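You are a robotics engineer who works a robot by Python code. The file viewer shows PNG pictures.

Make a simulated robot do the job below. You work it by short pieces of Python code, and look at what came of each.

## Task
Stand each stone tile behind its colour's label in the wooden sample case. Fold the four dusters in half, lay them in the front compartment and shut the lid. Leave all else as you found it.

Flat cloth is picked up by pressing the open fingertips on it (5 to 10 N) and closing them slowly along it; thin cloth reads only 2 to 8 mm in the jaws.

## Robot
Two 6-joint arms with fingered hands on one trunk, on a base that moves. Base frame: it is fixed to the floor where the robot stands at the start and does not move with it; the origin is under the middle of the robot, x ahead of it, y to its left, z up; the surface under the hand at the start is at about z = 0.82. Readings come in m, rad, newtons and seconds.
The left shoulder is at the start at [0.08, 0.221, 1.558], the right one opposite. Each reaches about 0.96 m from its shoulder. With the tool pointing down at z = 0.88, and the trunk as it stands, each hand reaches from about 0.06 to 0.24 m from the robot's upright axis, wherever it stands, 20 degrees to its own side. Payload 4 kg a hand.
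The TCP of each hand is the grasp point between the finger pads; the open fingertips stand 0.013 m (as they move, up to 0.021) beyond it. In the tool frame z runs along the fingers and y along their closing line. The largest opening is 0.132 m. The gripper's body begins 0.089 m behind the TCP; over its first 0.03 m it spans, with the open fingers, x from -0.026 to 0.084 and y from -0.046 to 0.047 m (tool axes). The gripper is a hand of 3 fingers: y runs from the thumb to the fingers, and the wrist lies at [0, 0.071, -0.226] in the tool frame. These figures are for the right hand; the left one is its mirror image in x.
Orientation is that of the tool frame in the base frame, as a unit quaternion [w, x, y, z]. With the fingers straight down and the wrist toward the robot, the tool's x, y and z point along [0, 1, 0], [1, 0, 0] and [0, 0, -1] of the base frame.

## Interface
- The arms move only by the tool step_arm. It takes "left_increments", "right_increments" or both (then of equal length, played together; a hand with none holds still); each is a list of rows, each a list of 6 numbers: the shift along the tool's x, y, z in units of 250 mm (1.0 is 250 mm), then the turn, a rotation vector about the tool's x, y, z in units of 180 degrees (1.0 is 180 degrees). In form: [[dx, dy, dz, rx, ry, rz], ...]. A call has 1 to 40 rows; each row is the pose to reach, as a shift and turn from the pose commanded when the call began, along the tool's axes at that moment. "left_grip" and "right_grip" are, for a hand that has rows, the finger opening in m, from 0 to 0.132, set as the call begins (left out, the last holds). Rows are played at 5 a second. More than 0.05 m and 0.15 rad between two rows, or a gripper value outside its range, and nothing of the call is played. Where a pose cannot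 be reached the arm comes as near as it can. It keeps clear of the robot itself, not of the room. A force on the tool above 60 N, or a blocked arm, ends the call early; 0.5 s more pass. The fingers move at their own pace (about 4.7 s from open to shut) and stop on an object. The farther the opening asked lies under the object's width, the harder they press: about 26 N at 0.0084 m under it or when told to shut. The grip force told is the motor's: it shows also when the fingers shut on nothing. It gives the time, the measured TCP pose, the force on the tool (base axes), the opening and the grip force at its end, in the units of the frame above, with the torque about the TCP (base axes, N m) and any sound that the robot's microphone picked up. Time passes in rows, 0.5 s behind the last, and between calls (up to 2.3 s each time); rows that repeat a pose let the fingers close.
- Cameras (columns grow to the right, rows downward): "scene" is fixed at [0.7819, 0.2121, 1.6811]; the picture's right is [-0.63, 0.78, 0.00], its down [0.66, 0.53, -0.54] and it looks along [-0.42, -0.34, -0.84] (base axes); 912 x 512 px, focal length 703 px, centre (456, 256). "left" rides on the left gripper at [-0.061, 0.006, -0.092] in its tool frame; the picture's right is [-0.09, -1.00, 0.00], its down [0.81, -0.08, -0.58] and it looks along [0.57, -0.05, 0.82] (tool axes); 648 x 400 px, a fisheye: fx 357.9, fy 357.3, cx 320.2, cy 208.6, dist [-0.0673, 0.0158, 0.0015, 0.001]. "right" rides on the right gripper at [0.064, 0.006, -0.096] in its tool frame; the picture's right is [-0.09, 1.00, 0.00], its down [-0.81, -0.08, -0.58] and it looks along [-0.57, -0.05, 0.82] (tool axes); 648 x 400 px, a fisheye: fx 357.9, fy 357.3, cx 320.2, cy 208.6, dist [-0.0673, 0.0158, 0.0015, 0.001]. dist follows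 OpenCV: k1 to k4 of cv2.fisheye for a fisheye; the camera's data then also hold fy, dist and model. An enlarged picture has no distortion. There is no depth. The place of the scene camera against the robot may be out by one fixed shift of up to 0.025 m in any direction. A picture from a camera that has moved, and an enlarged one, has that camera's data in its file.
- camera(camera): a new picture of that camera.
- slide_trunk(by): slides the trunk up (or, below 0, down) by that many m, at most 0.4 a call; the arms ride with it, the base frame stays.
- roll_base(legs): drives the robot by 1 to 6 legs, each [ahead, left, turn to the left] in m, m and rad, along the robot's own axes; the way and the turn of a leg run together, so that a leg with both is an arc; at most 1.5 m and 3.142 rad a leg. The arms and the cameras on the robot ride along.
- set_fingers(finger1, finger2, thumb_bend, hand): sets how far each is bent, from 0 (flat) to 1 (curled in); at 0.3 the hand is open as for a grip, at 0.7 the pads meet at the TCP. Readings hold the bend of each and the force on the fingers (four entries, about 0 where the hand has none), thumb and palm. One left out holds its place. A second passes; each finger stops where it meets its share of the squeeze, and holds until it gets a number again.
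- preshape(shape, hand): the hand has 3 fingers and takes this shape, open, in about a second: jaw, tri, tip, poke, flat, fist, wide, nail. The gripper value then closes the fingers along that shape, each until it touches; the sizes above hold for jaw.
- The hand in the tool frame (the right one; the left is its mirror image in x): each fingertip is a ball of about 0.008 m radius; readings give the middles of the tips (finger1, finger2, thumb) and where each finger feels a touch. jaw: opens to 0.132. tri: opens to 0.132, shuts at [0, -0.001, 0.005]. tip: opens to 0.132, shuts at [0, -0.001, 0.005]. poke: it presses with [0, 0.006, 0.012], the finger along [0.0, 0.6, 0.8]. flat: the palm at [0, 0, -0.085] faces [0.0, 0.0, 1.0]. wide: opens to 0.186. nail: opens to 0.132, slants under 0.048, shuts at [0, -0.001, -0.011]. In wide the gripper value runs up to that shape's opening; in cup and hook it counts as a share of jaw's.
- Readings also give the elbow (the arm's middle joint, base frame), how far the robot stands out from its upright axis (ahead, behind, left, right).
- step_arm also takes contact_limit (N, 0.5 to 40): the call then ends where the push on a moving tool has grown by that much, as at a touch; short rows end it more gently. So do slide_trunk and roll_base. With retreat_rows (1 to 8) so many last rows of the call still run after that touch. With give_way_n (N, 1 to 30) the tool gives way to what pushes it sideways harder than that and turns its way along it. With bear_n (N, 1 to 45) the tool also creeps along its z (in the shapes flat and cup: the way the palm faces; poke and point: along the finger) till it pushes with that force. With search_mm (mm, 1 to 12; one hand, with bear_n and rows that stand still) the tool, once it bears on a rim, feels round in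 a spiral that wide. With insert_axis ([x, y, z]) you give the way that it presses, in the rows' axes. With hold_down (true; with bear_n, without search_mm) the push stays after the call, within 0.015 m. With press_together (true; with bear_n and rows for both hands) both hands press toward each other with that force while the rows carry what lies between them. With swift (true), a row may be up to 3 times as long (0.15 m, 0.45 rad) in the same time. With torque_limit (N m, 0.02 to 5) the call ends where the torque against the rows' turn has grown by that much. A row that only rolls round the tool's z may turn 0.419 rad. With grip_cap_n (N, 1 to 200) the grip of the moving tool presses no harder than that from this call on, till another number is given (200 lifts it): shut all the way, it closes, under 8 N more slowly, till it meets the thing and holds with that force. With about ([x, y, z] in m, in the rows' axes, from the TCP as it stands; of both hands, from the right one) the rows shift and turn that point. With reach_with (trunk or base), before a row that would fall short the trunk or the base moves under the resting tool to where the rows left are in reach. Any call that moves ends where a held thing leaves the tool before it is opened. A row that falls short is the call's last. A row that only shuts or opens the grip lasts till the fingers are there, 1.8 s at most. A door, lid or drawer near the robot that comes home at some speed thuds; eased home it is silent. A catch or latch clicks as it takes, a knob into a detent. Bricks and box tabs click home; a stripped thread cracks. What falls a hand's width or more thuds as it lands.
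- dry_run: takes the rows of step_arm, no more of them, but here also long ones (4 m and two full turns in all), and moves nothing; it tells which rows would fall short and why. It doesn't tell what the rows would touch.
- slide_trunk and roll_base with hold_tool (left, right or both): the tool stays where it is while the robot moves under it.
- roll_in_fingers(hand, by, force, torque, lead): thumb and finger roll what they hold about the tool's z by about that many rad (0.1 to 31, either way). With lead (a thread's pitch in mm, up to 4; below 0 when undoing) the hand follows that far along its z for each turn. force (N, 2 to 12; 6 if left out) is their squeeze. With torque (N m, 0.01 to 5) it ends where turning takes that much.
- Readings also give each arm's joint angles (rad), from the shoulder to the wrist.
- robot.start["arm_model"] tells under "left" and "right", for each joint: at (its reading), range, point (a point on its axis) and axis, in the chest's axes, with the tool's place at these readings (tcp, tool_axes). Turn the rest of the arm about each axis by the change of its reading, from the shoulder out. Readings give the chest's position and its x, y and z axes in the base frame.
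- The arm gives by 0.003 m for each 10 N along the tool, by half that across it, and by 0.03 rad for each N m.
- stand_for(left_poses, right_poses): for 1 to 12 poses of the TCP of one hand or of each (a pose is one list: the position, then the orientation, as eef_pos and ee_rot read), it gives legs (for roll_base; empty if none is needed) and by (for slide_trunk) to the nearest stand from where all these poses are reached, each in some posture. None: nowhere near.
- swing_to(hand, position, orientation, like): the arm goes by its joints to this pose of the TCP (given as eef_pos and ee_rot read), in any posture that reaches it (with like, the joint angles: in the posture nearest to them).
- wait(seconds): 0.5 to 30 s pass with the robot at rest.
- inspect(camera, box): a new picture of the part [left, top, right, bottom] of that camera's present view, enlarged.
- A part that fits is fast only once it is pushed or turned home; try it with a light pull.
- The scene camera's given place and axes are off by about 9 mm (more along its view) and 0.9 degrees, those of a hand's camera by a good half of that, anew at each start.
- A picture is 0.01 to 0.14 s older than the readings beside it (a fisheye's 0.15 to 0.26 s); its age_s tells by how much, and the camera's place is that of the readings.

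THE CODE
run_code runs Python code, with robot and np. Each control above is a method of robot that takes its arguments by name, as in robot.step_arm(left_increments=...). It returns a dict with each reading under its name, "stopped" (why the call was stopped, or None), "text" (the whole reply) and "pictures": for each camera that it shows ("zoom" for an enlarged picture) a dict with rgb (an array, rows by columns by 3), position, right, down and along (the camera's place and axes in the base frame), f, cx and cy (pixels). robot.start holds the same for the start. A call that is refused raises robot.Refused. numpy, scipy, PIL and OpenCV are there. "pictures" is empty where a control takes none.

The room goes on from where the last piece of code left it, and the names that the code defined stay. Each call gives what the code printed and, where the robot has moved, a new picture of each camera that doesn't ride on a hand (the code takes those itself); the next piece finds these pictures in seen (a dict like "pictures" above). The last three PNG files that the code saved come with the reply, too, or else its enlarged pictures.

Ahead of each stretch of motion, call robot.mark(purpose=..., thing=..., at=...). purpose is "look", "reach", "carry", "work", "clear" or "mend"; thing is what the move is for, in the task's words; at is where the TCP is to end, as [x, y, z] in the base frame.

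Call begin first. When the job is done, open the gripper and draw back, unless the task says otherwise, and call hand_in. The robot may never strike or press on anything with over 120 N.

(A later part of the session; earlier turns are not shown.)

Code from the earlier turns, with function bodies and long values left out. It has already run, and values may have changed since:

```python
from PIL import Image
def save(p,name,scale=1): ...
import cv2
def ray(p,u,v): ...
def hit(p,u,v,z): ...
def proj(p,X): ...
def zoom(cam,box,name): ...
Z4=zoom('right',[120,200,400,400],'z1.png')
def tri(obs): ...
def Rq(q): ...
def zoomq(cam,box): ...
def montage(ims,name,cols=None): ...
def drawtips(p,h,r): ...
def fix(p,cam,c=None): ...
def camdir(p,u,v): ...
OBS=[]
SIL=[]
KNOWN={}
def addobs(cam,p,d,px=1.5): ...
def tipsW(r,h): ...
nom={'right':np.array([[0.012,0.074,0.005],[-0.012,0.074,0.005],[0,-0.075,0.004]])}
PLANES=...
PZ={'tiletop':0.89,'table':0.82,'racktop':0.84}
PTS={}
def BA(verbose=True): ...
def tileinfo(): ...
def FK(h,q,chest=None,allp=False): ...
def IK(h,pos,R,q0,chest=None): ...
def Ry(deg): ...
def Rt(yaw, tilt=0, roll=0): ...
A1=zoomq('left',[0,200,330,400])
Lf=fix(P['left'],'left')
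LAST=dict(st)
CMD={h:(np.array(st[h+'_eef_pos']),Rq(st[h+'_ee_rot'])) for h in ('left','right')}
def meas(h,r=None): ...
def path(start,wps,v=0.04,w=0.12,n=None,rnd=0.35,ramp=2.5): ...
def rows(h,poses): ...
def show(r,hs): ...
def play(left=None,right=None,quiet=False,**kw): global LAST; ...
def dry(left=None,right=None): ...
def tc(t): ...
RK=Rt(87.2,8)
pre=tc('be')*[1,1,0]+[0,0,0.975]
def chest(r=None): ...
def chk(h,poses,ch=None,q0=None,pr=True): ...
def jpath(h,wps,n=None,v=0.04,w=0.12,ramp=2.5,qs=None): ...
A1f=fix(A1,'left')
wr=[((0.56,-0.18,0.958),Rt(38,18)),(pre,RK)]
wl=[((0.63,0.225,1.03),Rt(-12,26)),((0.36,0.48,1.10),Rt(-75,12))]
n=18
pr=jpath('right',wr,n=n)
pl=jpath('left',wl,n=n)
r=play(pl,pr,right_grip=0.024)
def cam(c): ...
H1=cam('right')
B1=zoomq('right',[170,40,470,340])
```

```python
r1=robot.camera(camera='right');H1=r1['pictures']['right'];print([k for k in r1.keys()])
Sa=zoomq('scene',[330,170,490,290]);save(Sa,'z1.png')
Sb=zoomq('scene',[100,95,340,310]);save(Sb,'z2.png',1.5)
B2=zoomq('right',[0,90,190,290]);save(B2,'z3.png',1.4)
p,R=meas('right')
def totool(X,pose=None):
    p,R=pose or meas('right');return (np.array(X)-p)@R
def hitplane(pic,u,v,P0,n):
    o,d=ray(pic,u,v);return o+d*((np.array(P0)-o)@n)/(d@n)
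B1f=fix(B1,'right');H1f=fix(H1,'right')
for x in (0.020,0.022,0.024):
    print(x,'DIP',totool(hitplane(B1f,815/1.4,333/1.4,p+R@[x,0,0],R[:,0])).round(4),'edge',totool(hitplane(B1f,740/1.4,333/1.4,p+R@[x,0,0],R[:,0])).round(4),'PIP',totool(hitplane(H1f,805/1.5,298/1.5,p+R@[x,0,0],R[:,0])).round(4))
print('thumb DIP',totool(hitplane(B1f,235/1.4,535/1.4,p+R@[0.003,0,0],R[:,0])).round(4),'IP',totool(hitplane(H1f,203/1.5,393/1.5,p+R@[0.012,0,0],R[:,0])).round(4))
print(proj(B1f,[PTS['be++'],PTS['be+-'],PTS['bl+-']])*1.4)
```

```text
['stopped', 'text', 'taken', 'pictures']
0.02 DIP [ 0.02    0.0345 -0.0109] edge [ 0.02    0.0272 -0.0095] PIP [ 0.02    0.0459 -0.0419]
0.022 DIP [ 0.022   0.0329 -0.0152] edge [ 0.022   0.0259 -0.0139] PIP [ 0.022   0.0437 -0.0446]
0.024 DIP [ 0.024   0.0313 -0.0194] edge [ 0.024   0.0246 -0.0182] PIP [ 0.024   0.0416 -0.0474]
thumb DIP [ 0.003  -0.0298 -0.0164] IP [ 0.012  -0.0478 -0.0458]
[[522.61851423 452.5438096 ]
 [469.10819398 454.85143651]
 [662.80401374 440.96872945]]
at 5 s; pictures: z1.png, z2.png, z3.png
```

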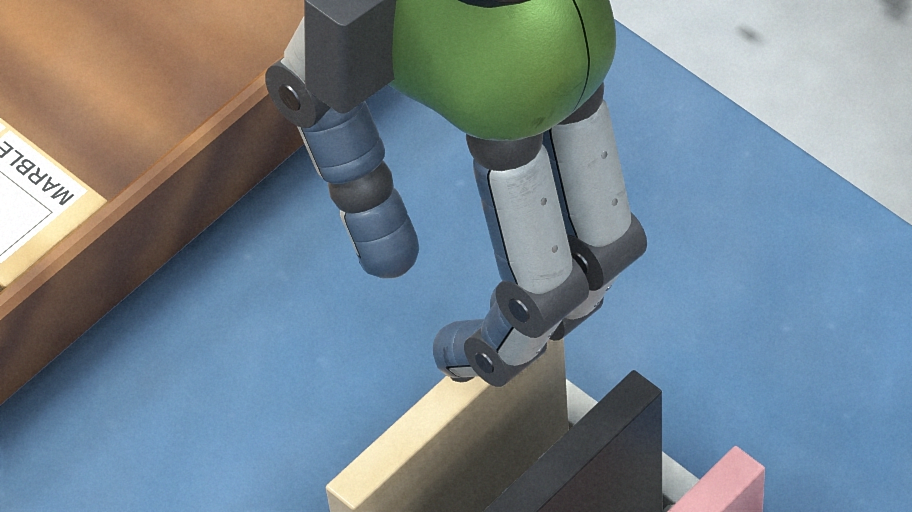

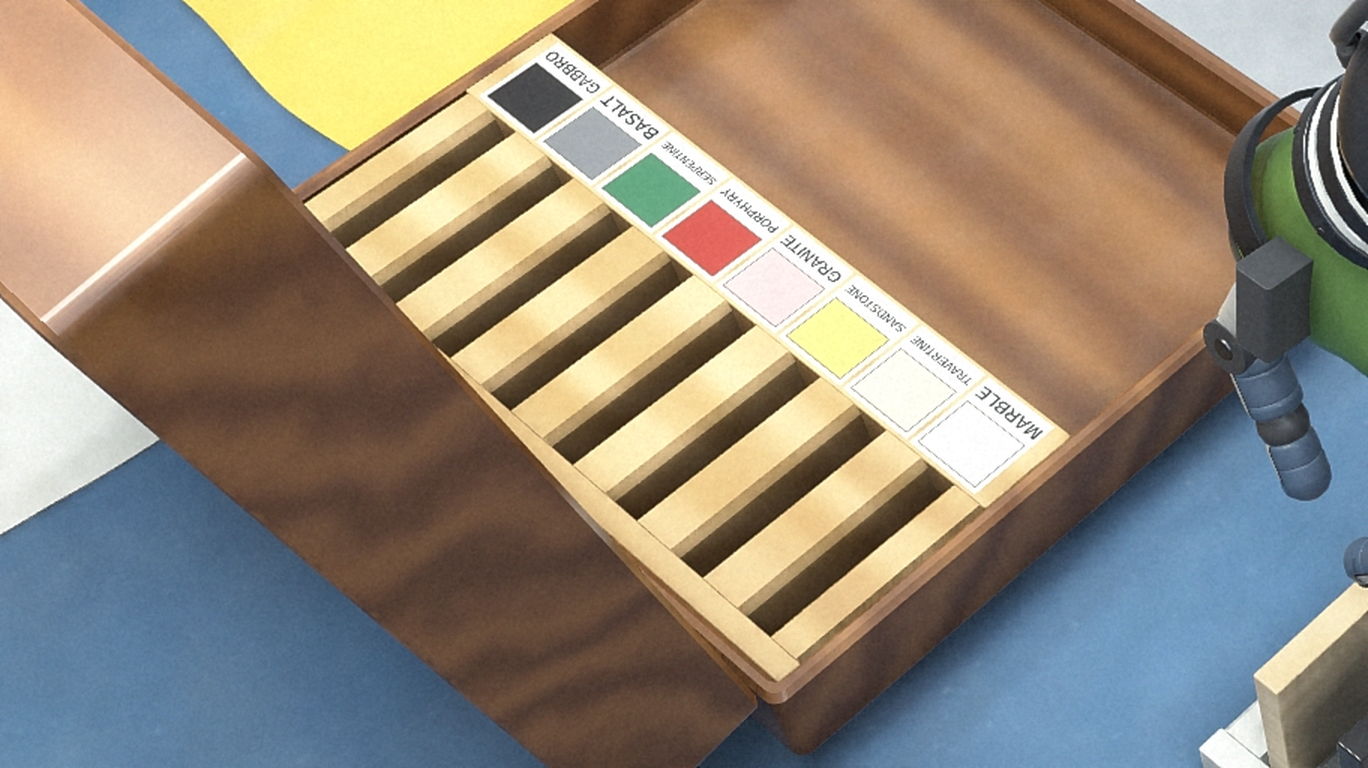

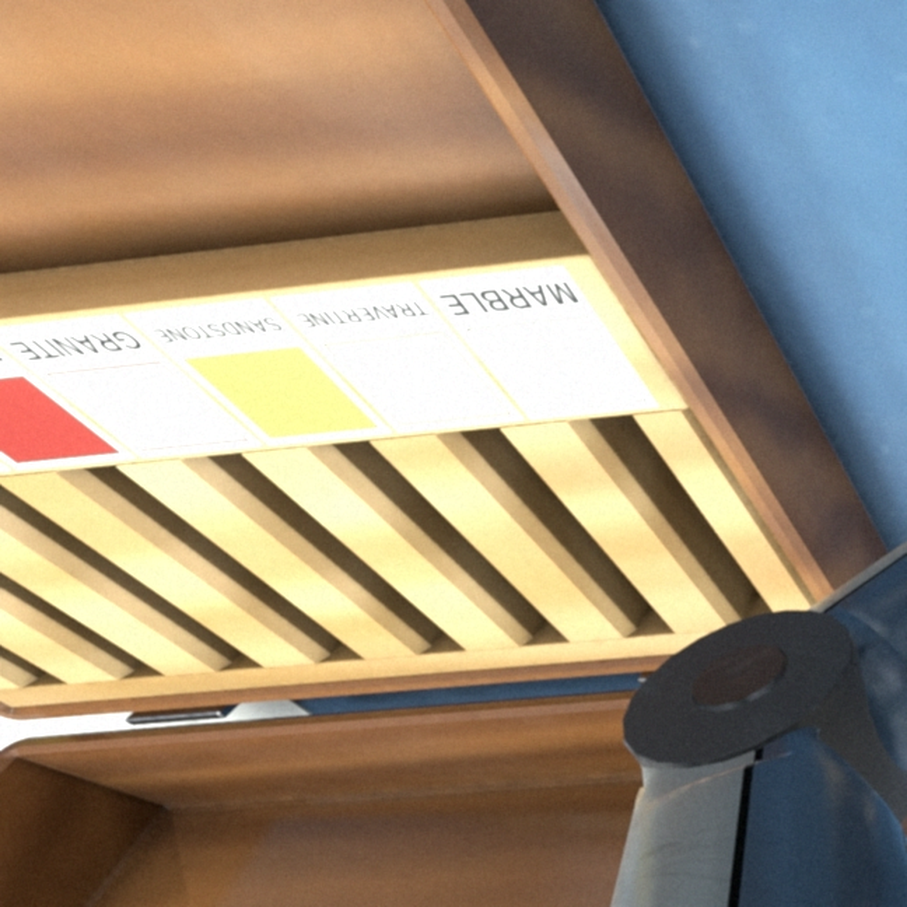

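```python
def sc(d,s): return {k:(u/s,v/s) for k,(u,v) in d.items()}
# label squares: a=(x-,y-) b=(x-,y+) c=(x+,y+) d=(x+,y-)
addobs('scene',Sb,sc({'Kba':(537,63),'Kbb':(582,98),'Kbc':(534,132),'Kbd':(487,96),'Kga':(652,152),'Kgb':(700,190),'Kgc':(652,227),'Kgd':(603,188),
 'Kra':(712,198),'Krb':(761,237),'Krc':(712,276),'Krd':(662,235),'Kya':(837,295),'Kyb':(888,337),'Kyc':(840,379),'Kyd':(787,336),
 's0far+':(774,637),'s1far+':(703,578),'s2far+':(636,521)},1.5))
addobs('right',B2,sc({'Kya':(186,358),'Kyb':(294,347),'Kyc':(376,427),'Kyd':(270,438),'Krb':(24,376),'Krc':(118,455),'Krd':(18,463)},1.4))
addobs('right',Z4,{'Kba':(309,529),'Kbb':(349,528),'Kbd':(317,551),'Kbc':(357,550)} if False else {'Kbb':(309,529),'Kbc':(349,528),'Kbd':(357,550),'Kba':(317,551),
 'Kgb':(278,464),'Kgc':(324,464),'Kgd':(334,491),'Kga':(289,492),'Krb':(260,425),'Krc':(310,424),'Krd':(321,456),'Kra':(273,457),'Kyb':(217,328),'Kyc':(273,327),'Kyd':(289,370),'Kya':(235,372),
 's0far+':(484,198),'s1far+':(490,272),'s2far+':(493,332)})
addobs('right',B1,sc({'be++':(527,468),'be+-':(471,472)},1.4))
addobs('right',H1,sc({'bl-+':(644,33),'bl--':(609,31),'pi-+':(767,42),'pi--':(736,39),'wh++':(811,263),'wh+-':(787,265),'gn++':(875,259),'gn+-':(860,259),'gn-+':(931,73),'gn--':(910,70)},1.5),px=1.0)
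PLANES['label']=[n for n in {o[2] for o in OBS} if n[0]=='K'];PZ['label']=0.871
PLANES['slot']=['s0far+','s1far+','s2far+'];PZ['slot']=0.87
T1=tipsW(LAST,'right');KNOWN['rth1']=T1[2];addobs('scene',Sa,{'rth1':(389,249)},px=3)
for i,pts in [(0,[(575,352),(585,320),(605,298),(632,291),(583,385)]),(1,[(578,505),(586,478),(608,457),(636,449),(585,535)]),(2,[(403,460),(395,430),(372,406),(335,393),(396,490)])]:
    for u,v in pts: SIL.append(('right',B1,T1[i],camdir(B1,u/1.4,v/1.4)))
BA();tileinfo()
def ortho(pic,camn,z,xr,yr,res=0.0005,grid=0.01,lab=0.02):
    """top view: x up, y to the left"""
    p=fix(pic,camn);xs=np.arange(xr[1],xr[0],-res);ys=np.arange(yr[1],yr[0],-res)
    X,Y=np.meshgrid(xs,ys,indexing='ij');W=np.stack([X.ravel(),Y.ravel(),np.full(X.size,z)],1)
    uv=proj(p,W);uv[((W-p['position'])@p['along'])<0.005]=-10
    im=cv2.remap(pic['rgb'],uv[:,0].reshape(X.shape).astype(np.float32),uv[:,1].reshape(X.shape).astype(np.float32),cv2.INTER_LINEAR)
    if grid:
        for x in np.arange(np.ceil(xr[0]/grid)*grid,xr[1],grid):
            r_=int(round((xr[1]-x)/res))
            for y in np.arange(np.ceil(yr[0]/grid)*grid,yr[1],grid):
                cv2.circle(im,(int(round((yr[1]-y)/res)),r_),1,(255,0,255),-1)
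            if abs(x/lab-round(x/lab))<1e-3: cv2.putText(im,'%.2f'%x,(0,r_+4),0,0.4,(0,255,255),1)
        for y in np.arange(np.ceil(yr[0]/lab)*lab,yr[1],lab): cv2.putText(im,'%.2f'%y,(int(round((yr[1]-y)/res))-20,12),0,0.4,(0,255,255),1)
    return im
zs=PZ['slot']
Image.fromarray(ortho(Sb,'scene',zs,(0.43,0.62),(-0.65,-0.28),res=0.0003)).save('z1.png')
Image.fromarray(ortho(Z4,'right',zs,(0.43,0.62),(-0.65,-0.28),res=0.0003)).save('z2.png')
Image.fromarray(ortho(B2,'right',zs,(0.43,0.62),(-0.65,-0.28),res=0.0003)).save('z3.png')
```

```text
scene [-13.5   4.9   7. ] [ 0.21  0.15 -0.06]
left [ -0.2   6.4 -18. ] [0.26 0.61 0.01]
right [-5.5  4.4 -1. ] [ 0.18  0.06 -0.52]
{'tiletop': np.float64(0.9192), 'table': np.float64(0.8211), 'racktop': np.float64(0.8551), 'label': np.float64(0.8683), 'slot': np.float64(0.8703)} rms mm 0.35 sil 0.36
worst [('scene', 'rth1', np.float64(1.1)), ('scene', 'rth', np.float64(1.0)), ('right', 'Kyb', np.float64(0.9)), ('left', 're+-', np.float64(0.9)), ('left', 're-+', np.float64(0.8)), ('scene', 'Kya', np.float64(0.8))]
be [ 0.4604 -0.1409  0.9192] L 0.0896 T 0.0114 yaw -2.7
bl [ 0.4623 -0.1009  0.9191] L 0.0895 T 0.0106 yaw -2.5
pi [ 0.4644 -0.061   0.9192] L 0.0901 T 0.0106 yaw -3.1
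wh [ 0.466  -0.0209  0.9192] L 0.0903 T 0.011 yaw -2.7
gn [0.4679 0.0193 0.9191] L 0.0896 T 0.0113 yaw -2.5
gr [0.4696 0.0588 0.9192] L 0.0891 T 0.0109 yaw -3.2
ye [0.4717 0.0993 0.9192] L 0.0903 T 0.0111 yaw -2.8
re [0.4734 0.1393 0.9191] L 0.0901 T 0.011 yaw -2.6
at 5 s; pictures: z1.png, z2.png, z3.png
```

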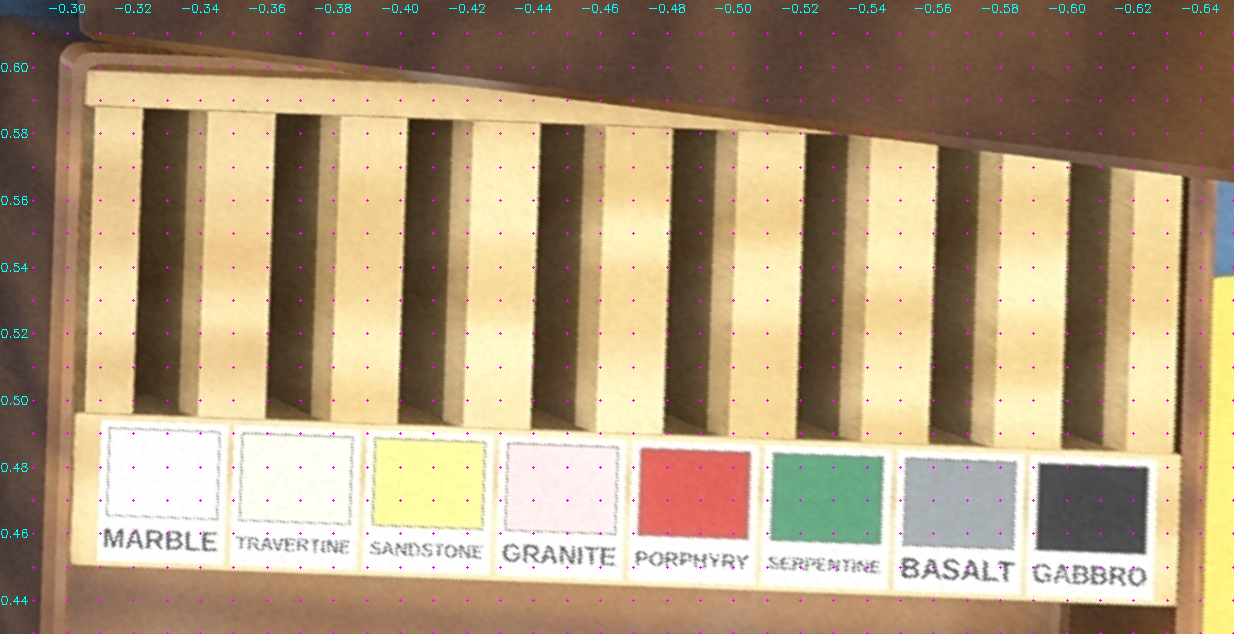

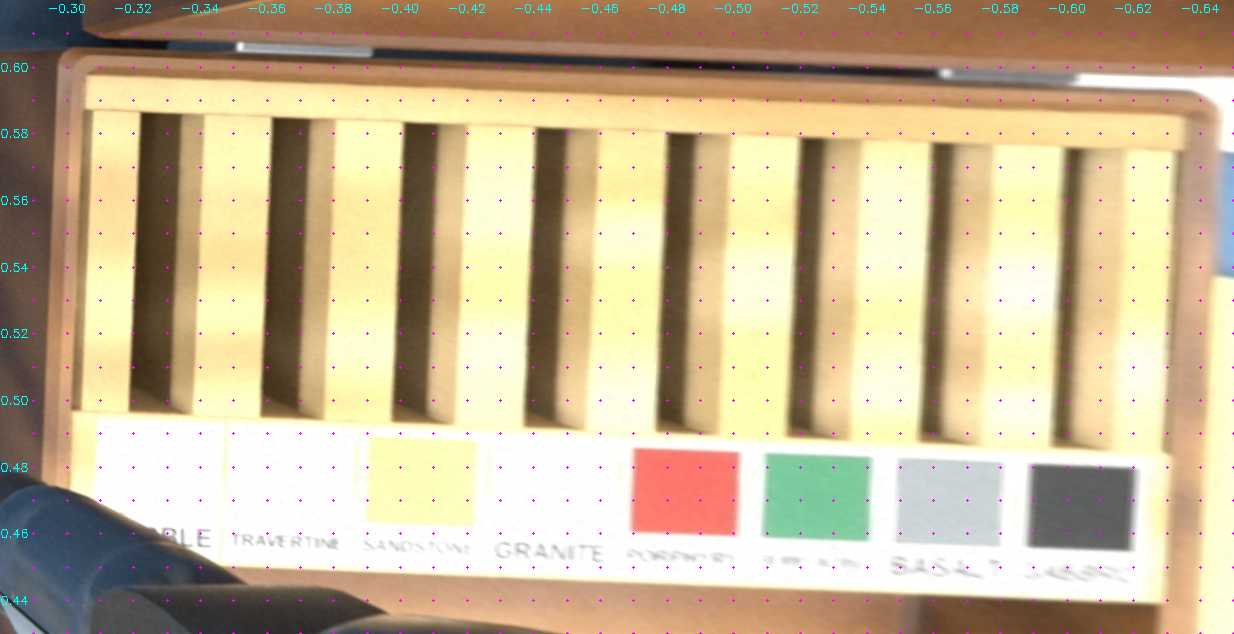

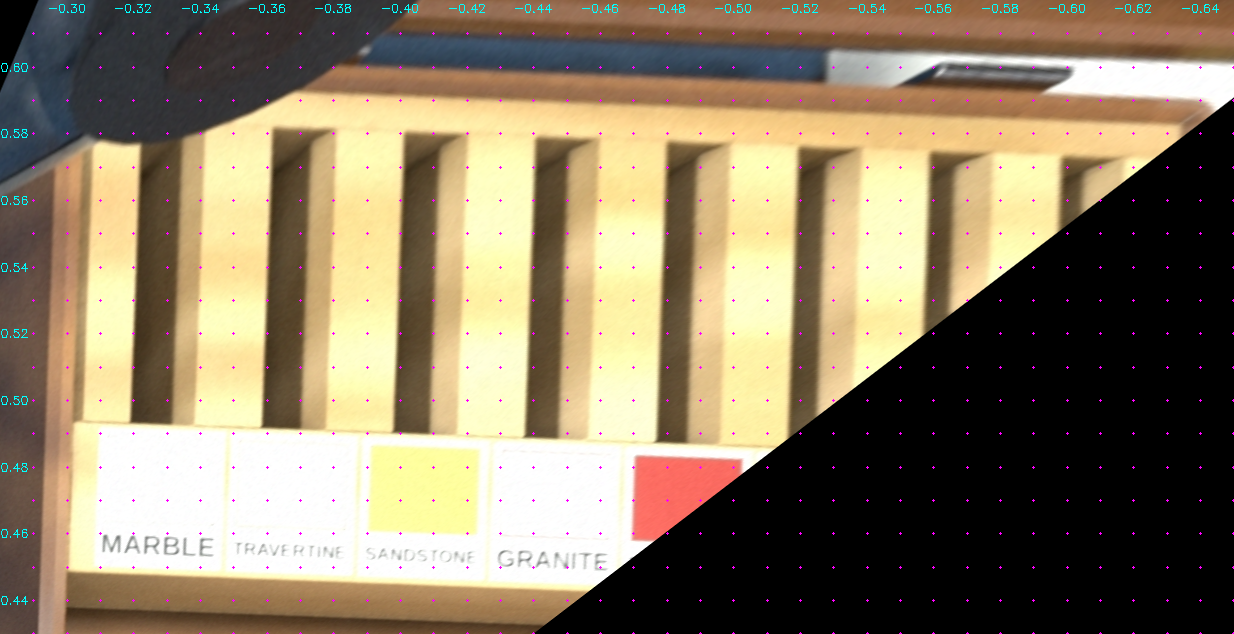

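```python
for n,p in dict(H1=H1,B1=B1,B2=B2).items(): print(n,p['position'],p['along'],p['age_s'])
B3=zoomq('right',[30,100,160,280]);B4=zoomq('right',[255,0,455,200]);B5=zoomq('right',[420,0,648,200])
print(B3['position'],B3['along'],B3['age_s'],B3['f'],B4['f'],B5['f'])
def mark(p,camn,s=1.4,pts=None):
    im=cv2.resize(p['rgb'],None,fx=s,fy=s,interpolation=cv2.INTER_CUBIC);q=fix(p,camn)
    for n,X in (pts or PTS).items():
        if (X-q['position'])@q['along']<0.02: continue
        u,v=proj(q,X)[0]*s
        if 0<=u<im.shape[1] and 0<=v<im.shape[0]:
            cv2.circle(im,(int(round(u)),int(round(v))),2,(255,0,0),-1);cv2.putText(im,n,(int(u)+4,int(v)-4),0,0.35,(255,0,255),1)
    return im
for i,p in enumerate((B3,B4,B5)): Image.fromarray(mark(p,'right',1.5)).save('z%d.png'%(i+1))
```

```text
H1 [ 0.3803 -0.1321  1.0626] [ 0.679  -0.0838 -0.7293] 0.193
B1 [ 0.3803 -0.1321  1.0626] [ 0.679  -0.0838 -0.7293] 0.193
B2 [ 0.3803 -0.1321  1.0626] [ 0.679  -0.0838 -0.7293] 0.193
[ 0.3803 -0.1321  1.0626] [ 0.679  -0.0838 -0.7293] 0.193 886.5 916.2 305.7
at 5 s; pictures: z1.png, z2.png, z3.png
```

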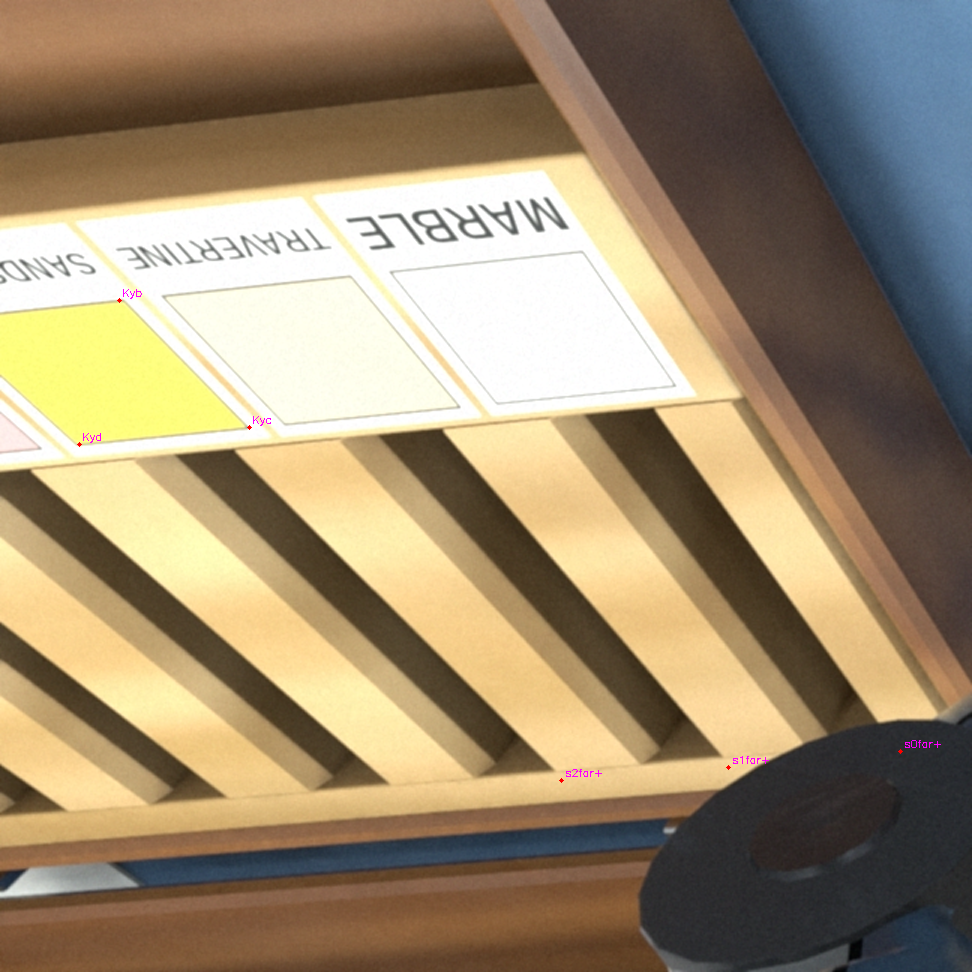

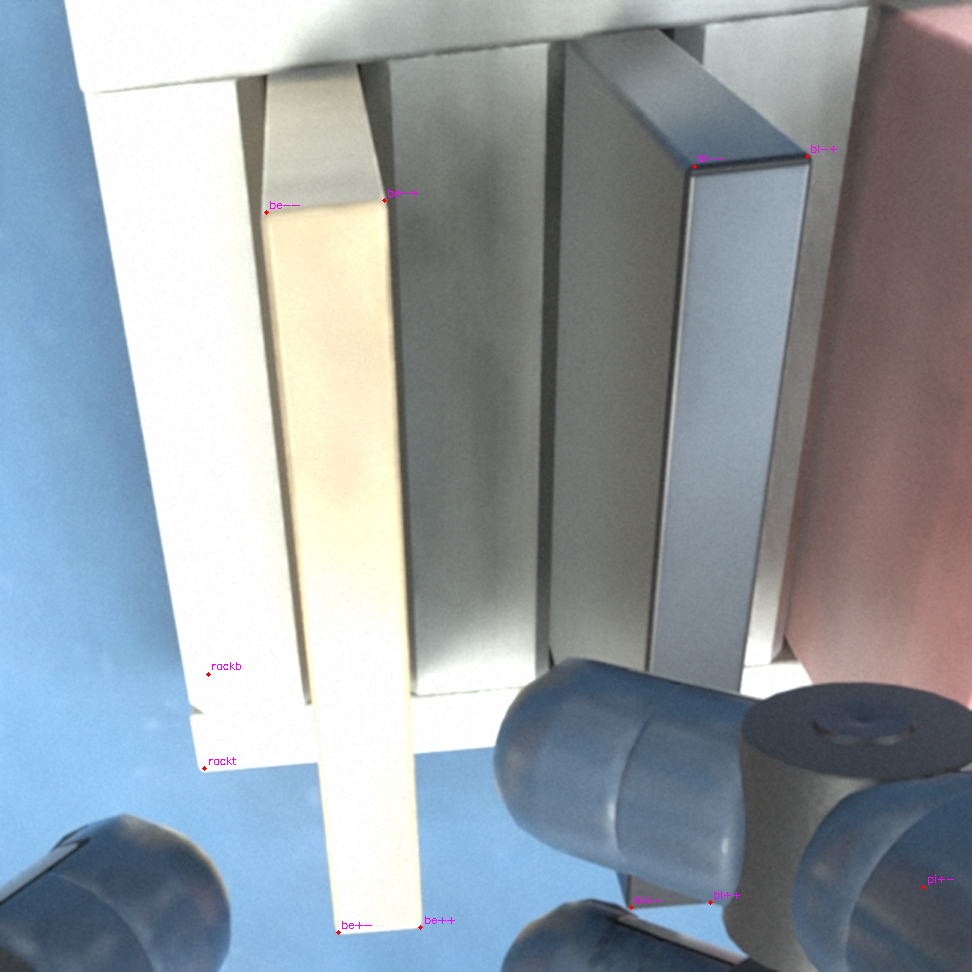

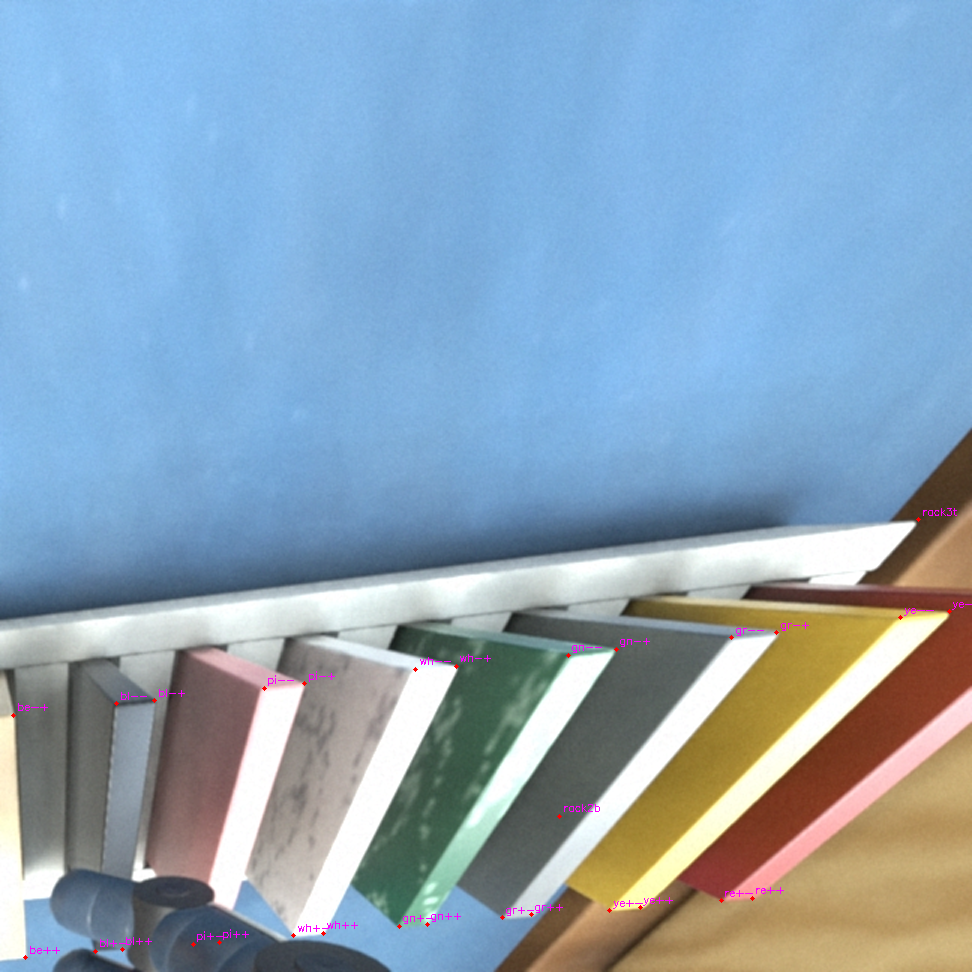

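```python
Sc=zoomq('scene',[200,190,330,295]);
addobs('right',B3,sc({'s1far+':(725,758),'s2far+':(555,771),'Kwa':(391,271),'Kwb':(585,251),'Kwc':(676,386),'Kwd':(496,404),'Kta':(163,296),'Ktb':(352,276),'Ktc':(461,407),'Ktd':(286,425),'Kyc':(250,427),'Kyd':(82,443),
  's0near+':(654,409),'s1near+':(443,430),'s2near+':(235,451)},1.5))
addobs('right',B4,sc({'be--':(264,213),'be-+':(386,199),'bl--':(691,168),'bl-+':(810,157),'be+-':(338,933),'be++':(421,927),'rackt':(200,771)},1.5))
addobs('right',B5,sc({'ye-+':(948,613),'gr-+':(775,632),'gn-+':(614,649),'wh-+':(456,666),'pi-+':(304,683),'rack3t':(916,521),'ye+-':(610,910),'re+-':(722,900),'gr+-':(502,917)},1.5))
addobs('right',Z4,{'s0near+':(243,205),'s1near+':(271,277),'s2near+':(291,337)})
PLANES['label']=[n for n in {o[2] for o in OBS} if n[0]=='K'];PLANES['slot']=[n for n in {o[2] for o in OBS} if n[0]=='s']
BA()
Image.fromarray(mark(Sc,'scene',1.5)).save('z1.png')
for n in sorted(PLANES['slot']): print(n,PTS[n].round(4))
zs=PZ['slot']
Image.fromarray(np.hstack([ortho(p,c,zs,(0.47,0.61),(-0.40,-0.30),res=0.0002) for p,c in ((Sc,'scene'),(Z4,'right'),(B3,'right'))])).save('z2.png')
```

```text
scene [-12.4   3.6   6.9] [ 0.13  0.07 -0.02]
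left [ -0.2   6.4 -18. ] [0.27 0.59 0.01]
right [-5.4  4.4 -1. ] [ 0.2   0.04 -0.55]
{'tiletop': np.float64(0.9191), 'table': np.float64(0.8215), 'racktop': np.float64(0.8552), 'label': np.float64(0.8681), 'slot': np.float64(0.8671)} rms mm 0.33 sil 0.36
worst [('scene', 'rth1', np.float64(1.2)), ('scene', 'rf2', np.float64(1.0)), ('right', 'Kyb', np.float64(0.9)), ('right', 'rackb', np.float64(0.9)), ('left', 're+-', np.float64(0.9)), ('scene', 'rth', np.float64(0.9))]
s0far+ [ 0.5864 -0.3245  0.8672]
s0near+ [ 0.4956 -0.3217  0.8671]
s1far+ [ 0.5856 -0.3649  0.8674]
s1near+ [ 0.4947 -0.3625  0.8669]
s2far+ [ 0.584  -0.4051  0.8673]
s2near+ [ 0.493  -0.4025  0.8671]
at 5 s; pictures: z1.png, z2.png
```

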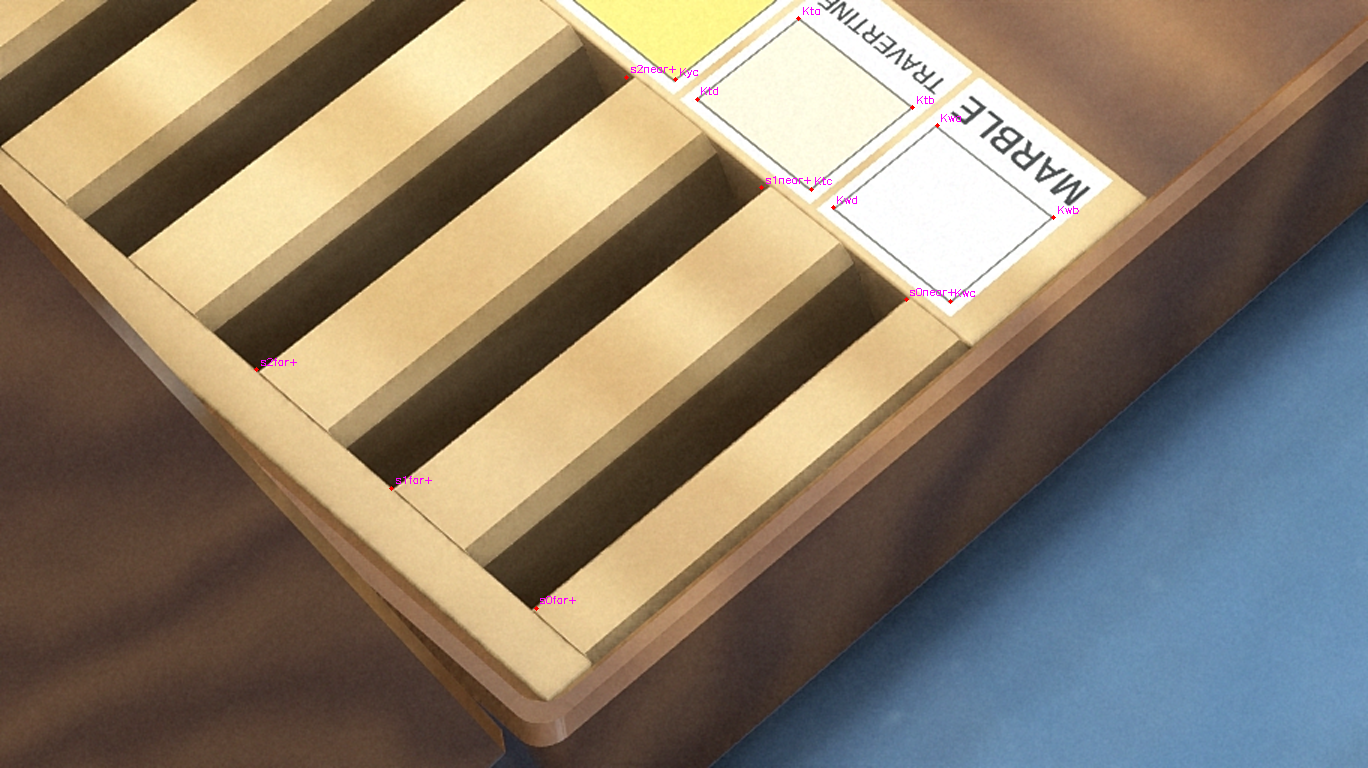

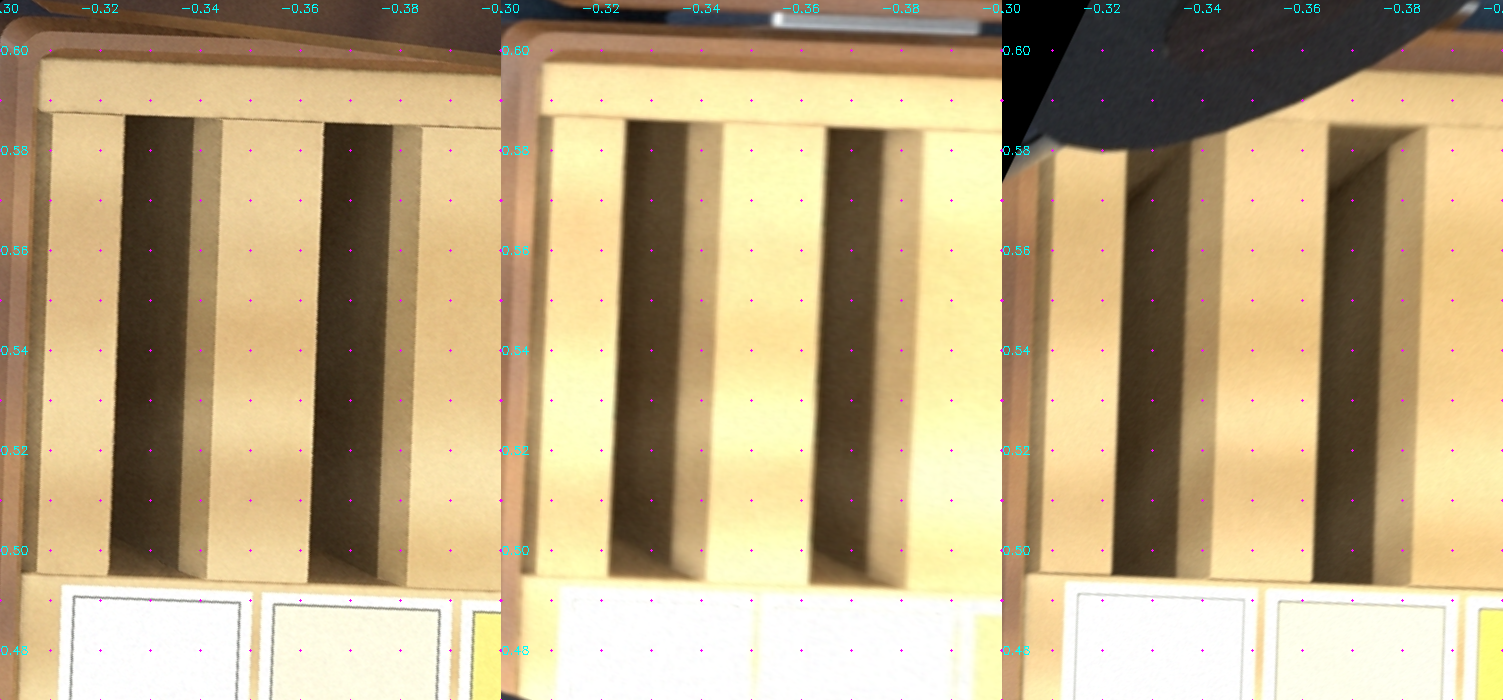

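```python
tileinfo()
RK=Rt(87.2,8)
def gpos(t): 
    c=tc(t);return np.array([c[0]-0.0006,c[1]+0.0003,0.9165])
g=gpos('be')
robot.mark(purpose='reach',thing='beige stone tile',at=[float(x) for x in g])
r=play(right=path(CMD['right'],[(g+[0,-0.001,0],RK)],v=0.015),right_grip=0.019)
print(r['right_fingertips'],r['right_finger forces'])
G1=zoomq('right',[220,60,440,280]);G2=zoomq('scene',[360,210,490,310])
montage([G1,G2],'z1.png')
```

```text
be [ 0.4605 -0.1409  0.9192] L 0.0896 T 0.0115 yaw -2.7
bl [ 0.4623 -0.1009  0.9191] L 0.0894 T 0.0107 yaw -2.6
pi [ 0.4644 -0.0611  0.9192] L 0.09 T 0.0106 yaw -3.2
wh [ 0.466  -0.0209  0.9191] L 0.0902 T 0.011 yaw -2.7
gn [0.4678 0.0193 0.9191] L 0.0895 T 0.0113 yaw -2.5
gr [0.4696 0.0588 0.9191] L 0.0891 T 0.0109 yaw -3.1
ye [0.4717 0.0993 0.9191] L 0.0902 T 0.0111 yaw -2.8
re [0.4734 0.1393 0.9191] L 0.0901 T 0.011 yaw -2.6
right t 6.6 pos [ 0.458  -0.1419  0.9181] dpos [-1.9 -0.3  1.6] drot [ 0.1 -0.1 -0.3] F [-0.4, 1.0, -1.1] M [-0.18, -0.12, 0.09] w 0.0178 gf 0.0 q [-0.403, -0.003, 0.0, 1.567, -0.679, -1.747, -1.122]
TEXT ["right joints allow a turn about the tool's z of: [0.524, -1.745]"]
[[0.0114, 0.0184, 0.0064], [-0.0119, 0.0183, 0.006], [-0.0004, -0.0182, 0.0045]] [1.1, 0.0, 0.1, 0.1, 0.1, 0.0]
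at 7 s; pictures: scene, z1.png
```

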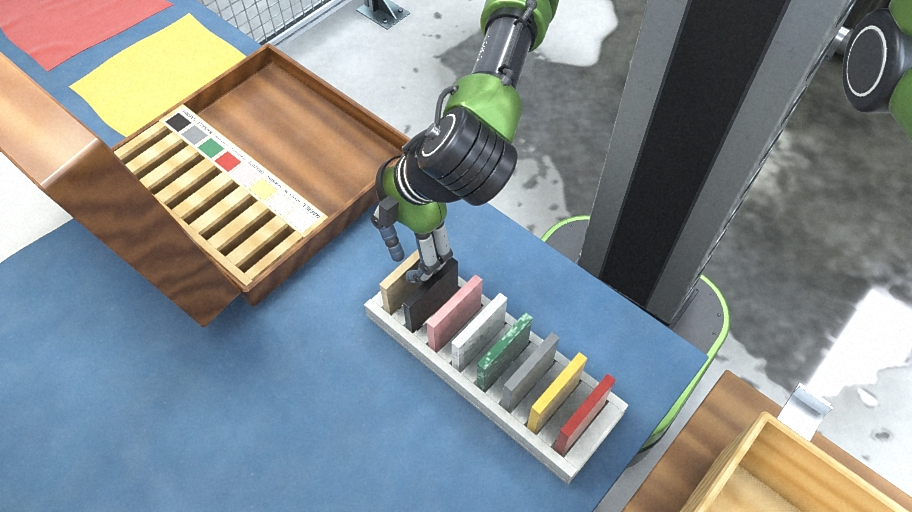

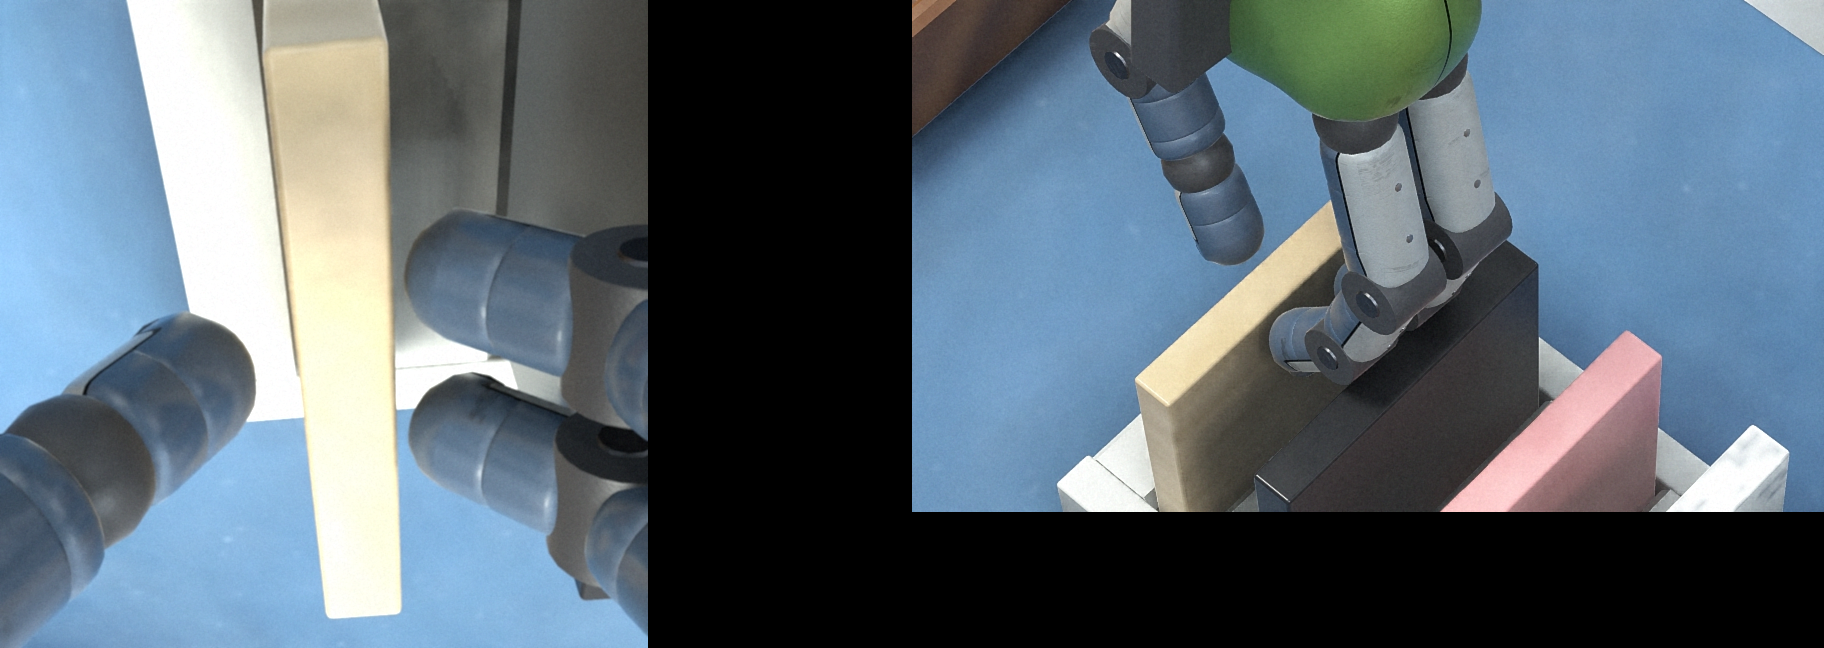

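```python
print(LAST['time'],CMD['right'][0],meas('right')[0])
p0=CMD['right'][0]
r=play(right=[(p0+[0.001,0.0007,-0.0003],RK),(p0+[0.0018,0.0013,-0.0006],RK),(p0+[0.0018,0.0013,-0.0006],RK),(p0+[0.0018,0.0013,-0.0006],RK)],right_grip=0.0)
print(r['right_fingertips'],r['right_finger forces'])
G1=zoomq('right',[220,20,440,280]);G2=zoomq('scene',[360,210,490,310])
montage([mark(G1,'right',1),mark(G2,'scene',1)],'z1.png')
```

```text
6.6 [ 0.4598505  -0.14163936  0.9165    ] [ 0.458  -0.1419  0.9181]
right t 7.8 pos [ 0.46   -0.1407  0.9163] dpos [-1.7 -0.4  0.4] drot [ 0.2 -0.1 -0.2] F [-0.6, 1.6, -2.1] M [-0.2, -0.21, 0.09] w 0.0086 gf 25.5 q [-0.403, 0.003, 0.0, 1.555, -0.677, -1.744, -1.119]
TEXT ["right joints allow a turn about the tool's z of: [0.524, -1.745]"]
[[0.0115, 0.0117, 0.0049], [-0.012, 0.0124, 0.005], [0.0003, -0.0116, 0.0021]] [13.1, 12.8, 0.1, 0.0, 25.2, 0.0]
at 8 s; pictures: scene, z1.png
```

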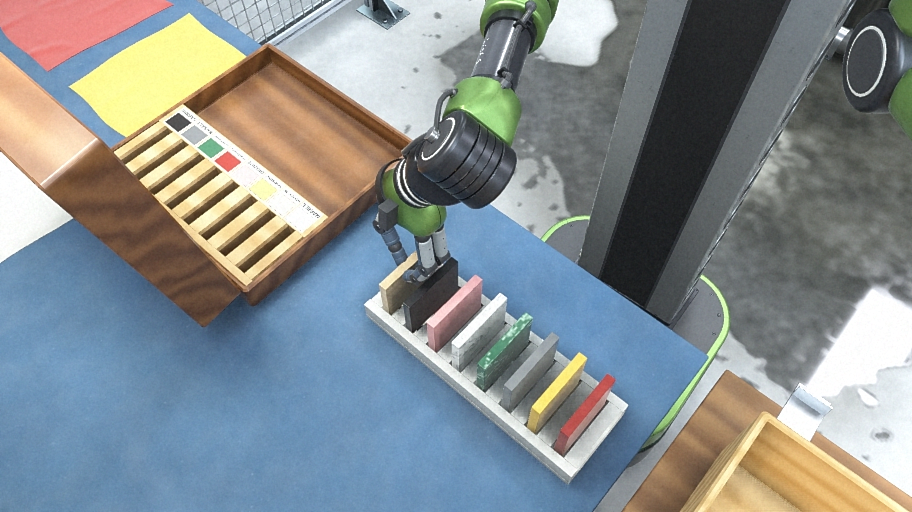

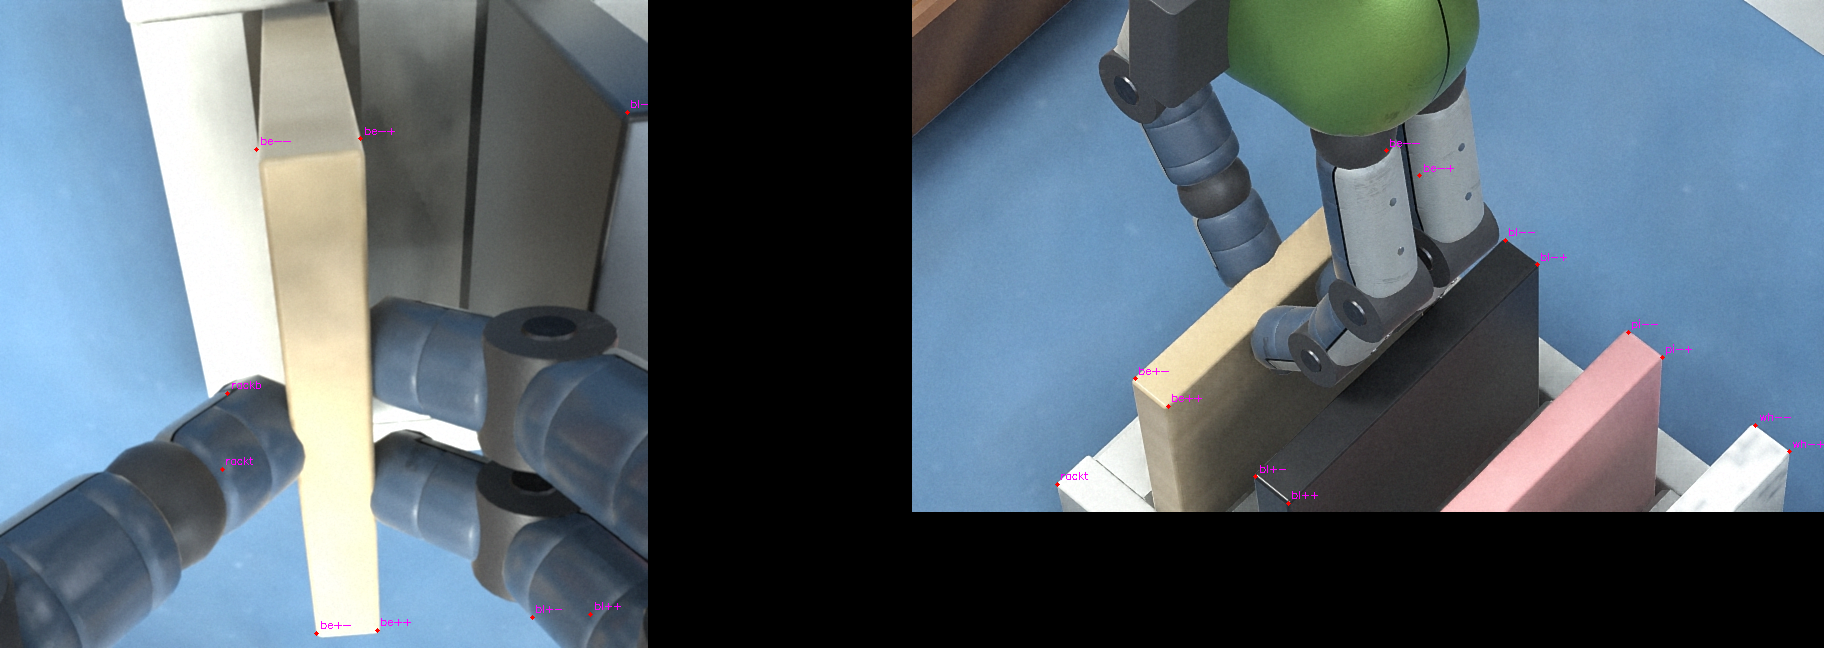

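```python
addobs('right',G1,{'be--':(261,166),'be-+':(364,152),'be+-':(316,637),'be++':(381,632),'bl--':(627,121)},px=4)
SYAW=-1.75
def slot(k):
    a=np.radians(SYAW);return np.array([0.5408,-0.3331,0.867])+k*0.0402*np.array([np.sin(a),-np.cos(a),0])
SLOT=dict(wh=0,be=1,ye=2,pi=3,re=4,gn=5,gr=6,bl=7)
RS=Rt(90+SYAW,8)
p0=CMD['right'][0];hv=slot(1)*[1,1,0]+[0,0,0.966]
robot.mark(purpose='carry',thing='beige stone tile',at=[float(hv[0]),float(hv[1]),0.917])
pp=path(CMD['right'],[(p0+[0,0,0.045],RK),(p0+[0.015,-0.04,0.07],RK),(hv+[-0.005,0.03,0.02],RS),(hv,RS)],v=0.035,rnd=0.25)
print(np.array([p for p,R in pp]).round(3))
chk('right',pp)
r=play(right=pp+[pp[-1]])
print(r['right_fingertips'],r['right_finger forces'])
G3=zoomq('right',[230,0,430,260]);G4=zoomq('scene',[170,150,350,300]);H2=cam('right')
Image.fromarray(mark(G3,'right',1.5)).save('z1.png');save(G4,'z2.png');save(H2,'z3.png',1.5)
```

```text
[[ 0.462 -0.14   0.922]
 [ 0.462 -0.14   0.941]
 [ 0.465 -0.15   0.967]
 [ 0.475 -0.176  0.982]
 [ 0.485 -0.205  0.986]
 [ 0.496 -0.234  0.986]
 [ 0.506 -0.264  0.986]
 [ 0.517 -0.294  0.986]
 [ 0.528 -0.324  0.986]
 [ 0.536 -0.352  0.98 ]
 [ 0.539 -0.368  0.969]
 [ 0.54  -0.373  0.966]]
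right min [-0.4   0.    0.    1.52 -0.72 -1.84 -1.67] max [ 0.19  0.15  0.    1.75 -0.67 -1.44 -1.14] err 0.0 at 5 step 0.09 end [ 0.19  0.15  0.    1.52 -0.67 -1.44 -1.67]
right t 11.1 pos [ 0.5375 -0.3739  0.9673] dpos [-2.1 -0.6  1.3] drot [ 0.  -0.4 -0.2] F [-0.2, 1.6, -4.7] M [-0.28, -0.14, 0.07] w 0.0086 gf 26.7 q [0.192, 0.136, 0.0, 1.546, -0.667, -1.443, -1.669]
TEXT ["right joints allow a turn about the tool's z of: [1.047, -1.047]"]
[[0.0115, 0.0117, 0.0049], [-0.012, 0.0124, 0.005], [0.0003, -0.0116, 0.0021]] [12.7, 12.8, 0.1, 0.1, 25.2, 0.1]
at 11 s; pictures: scene, z1.png, z2.png, z3.png
```

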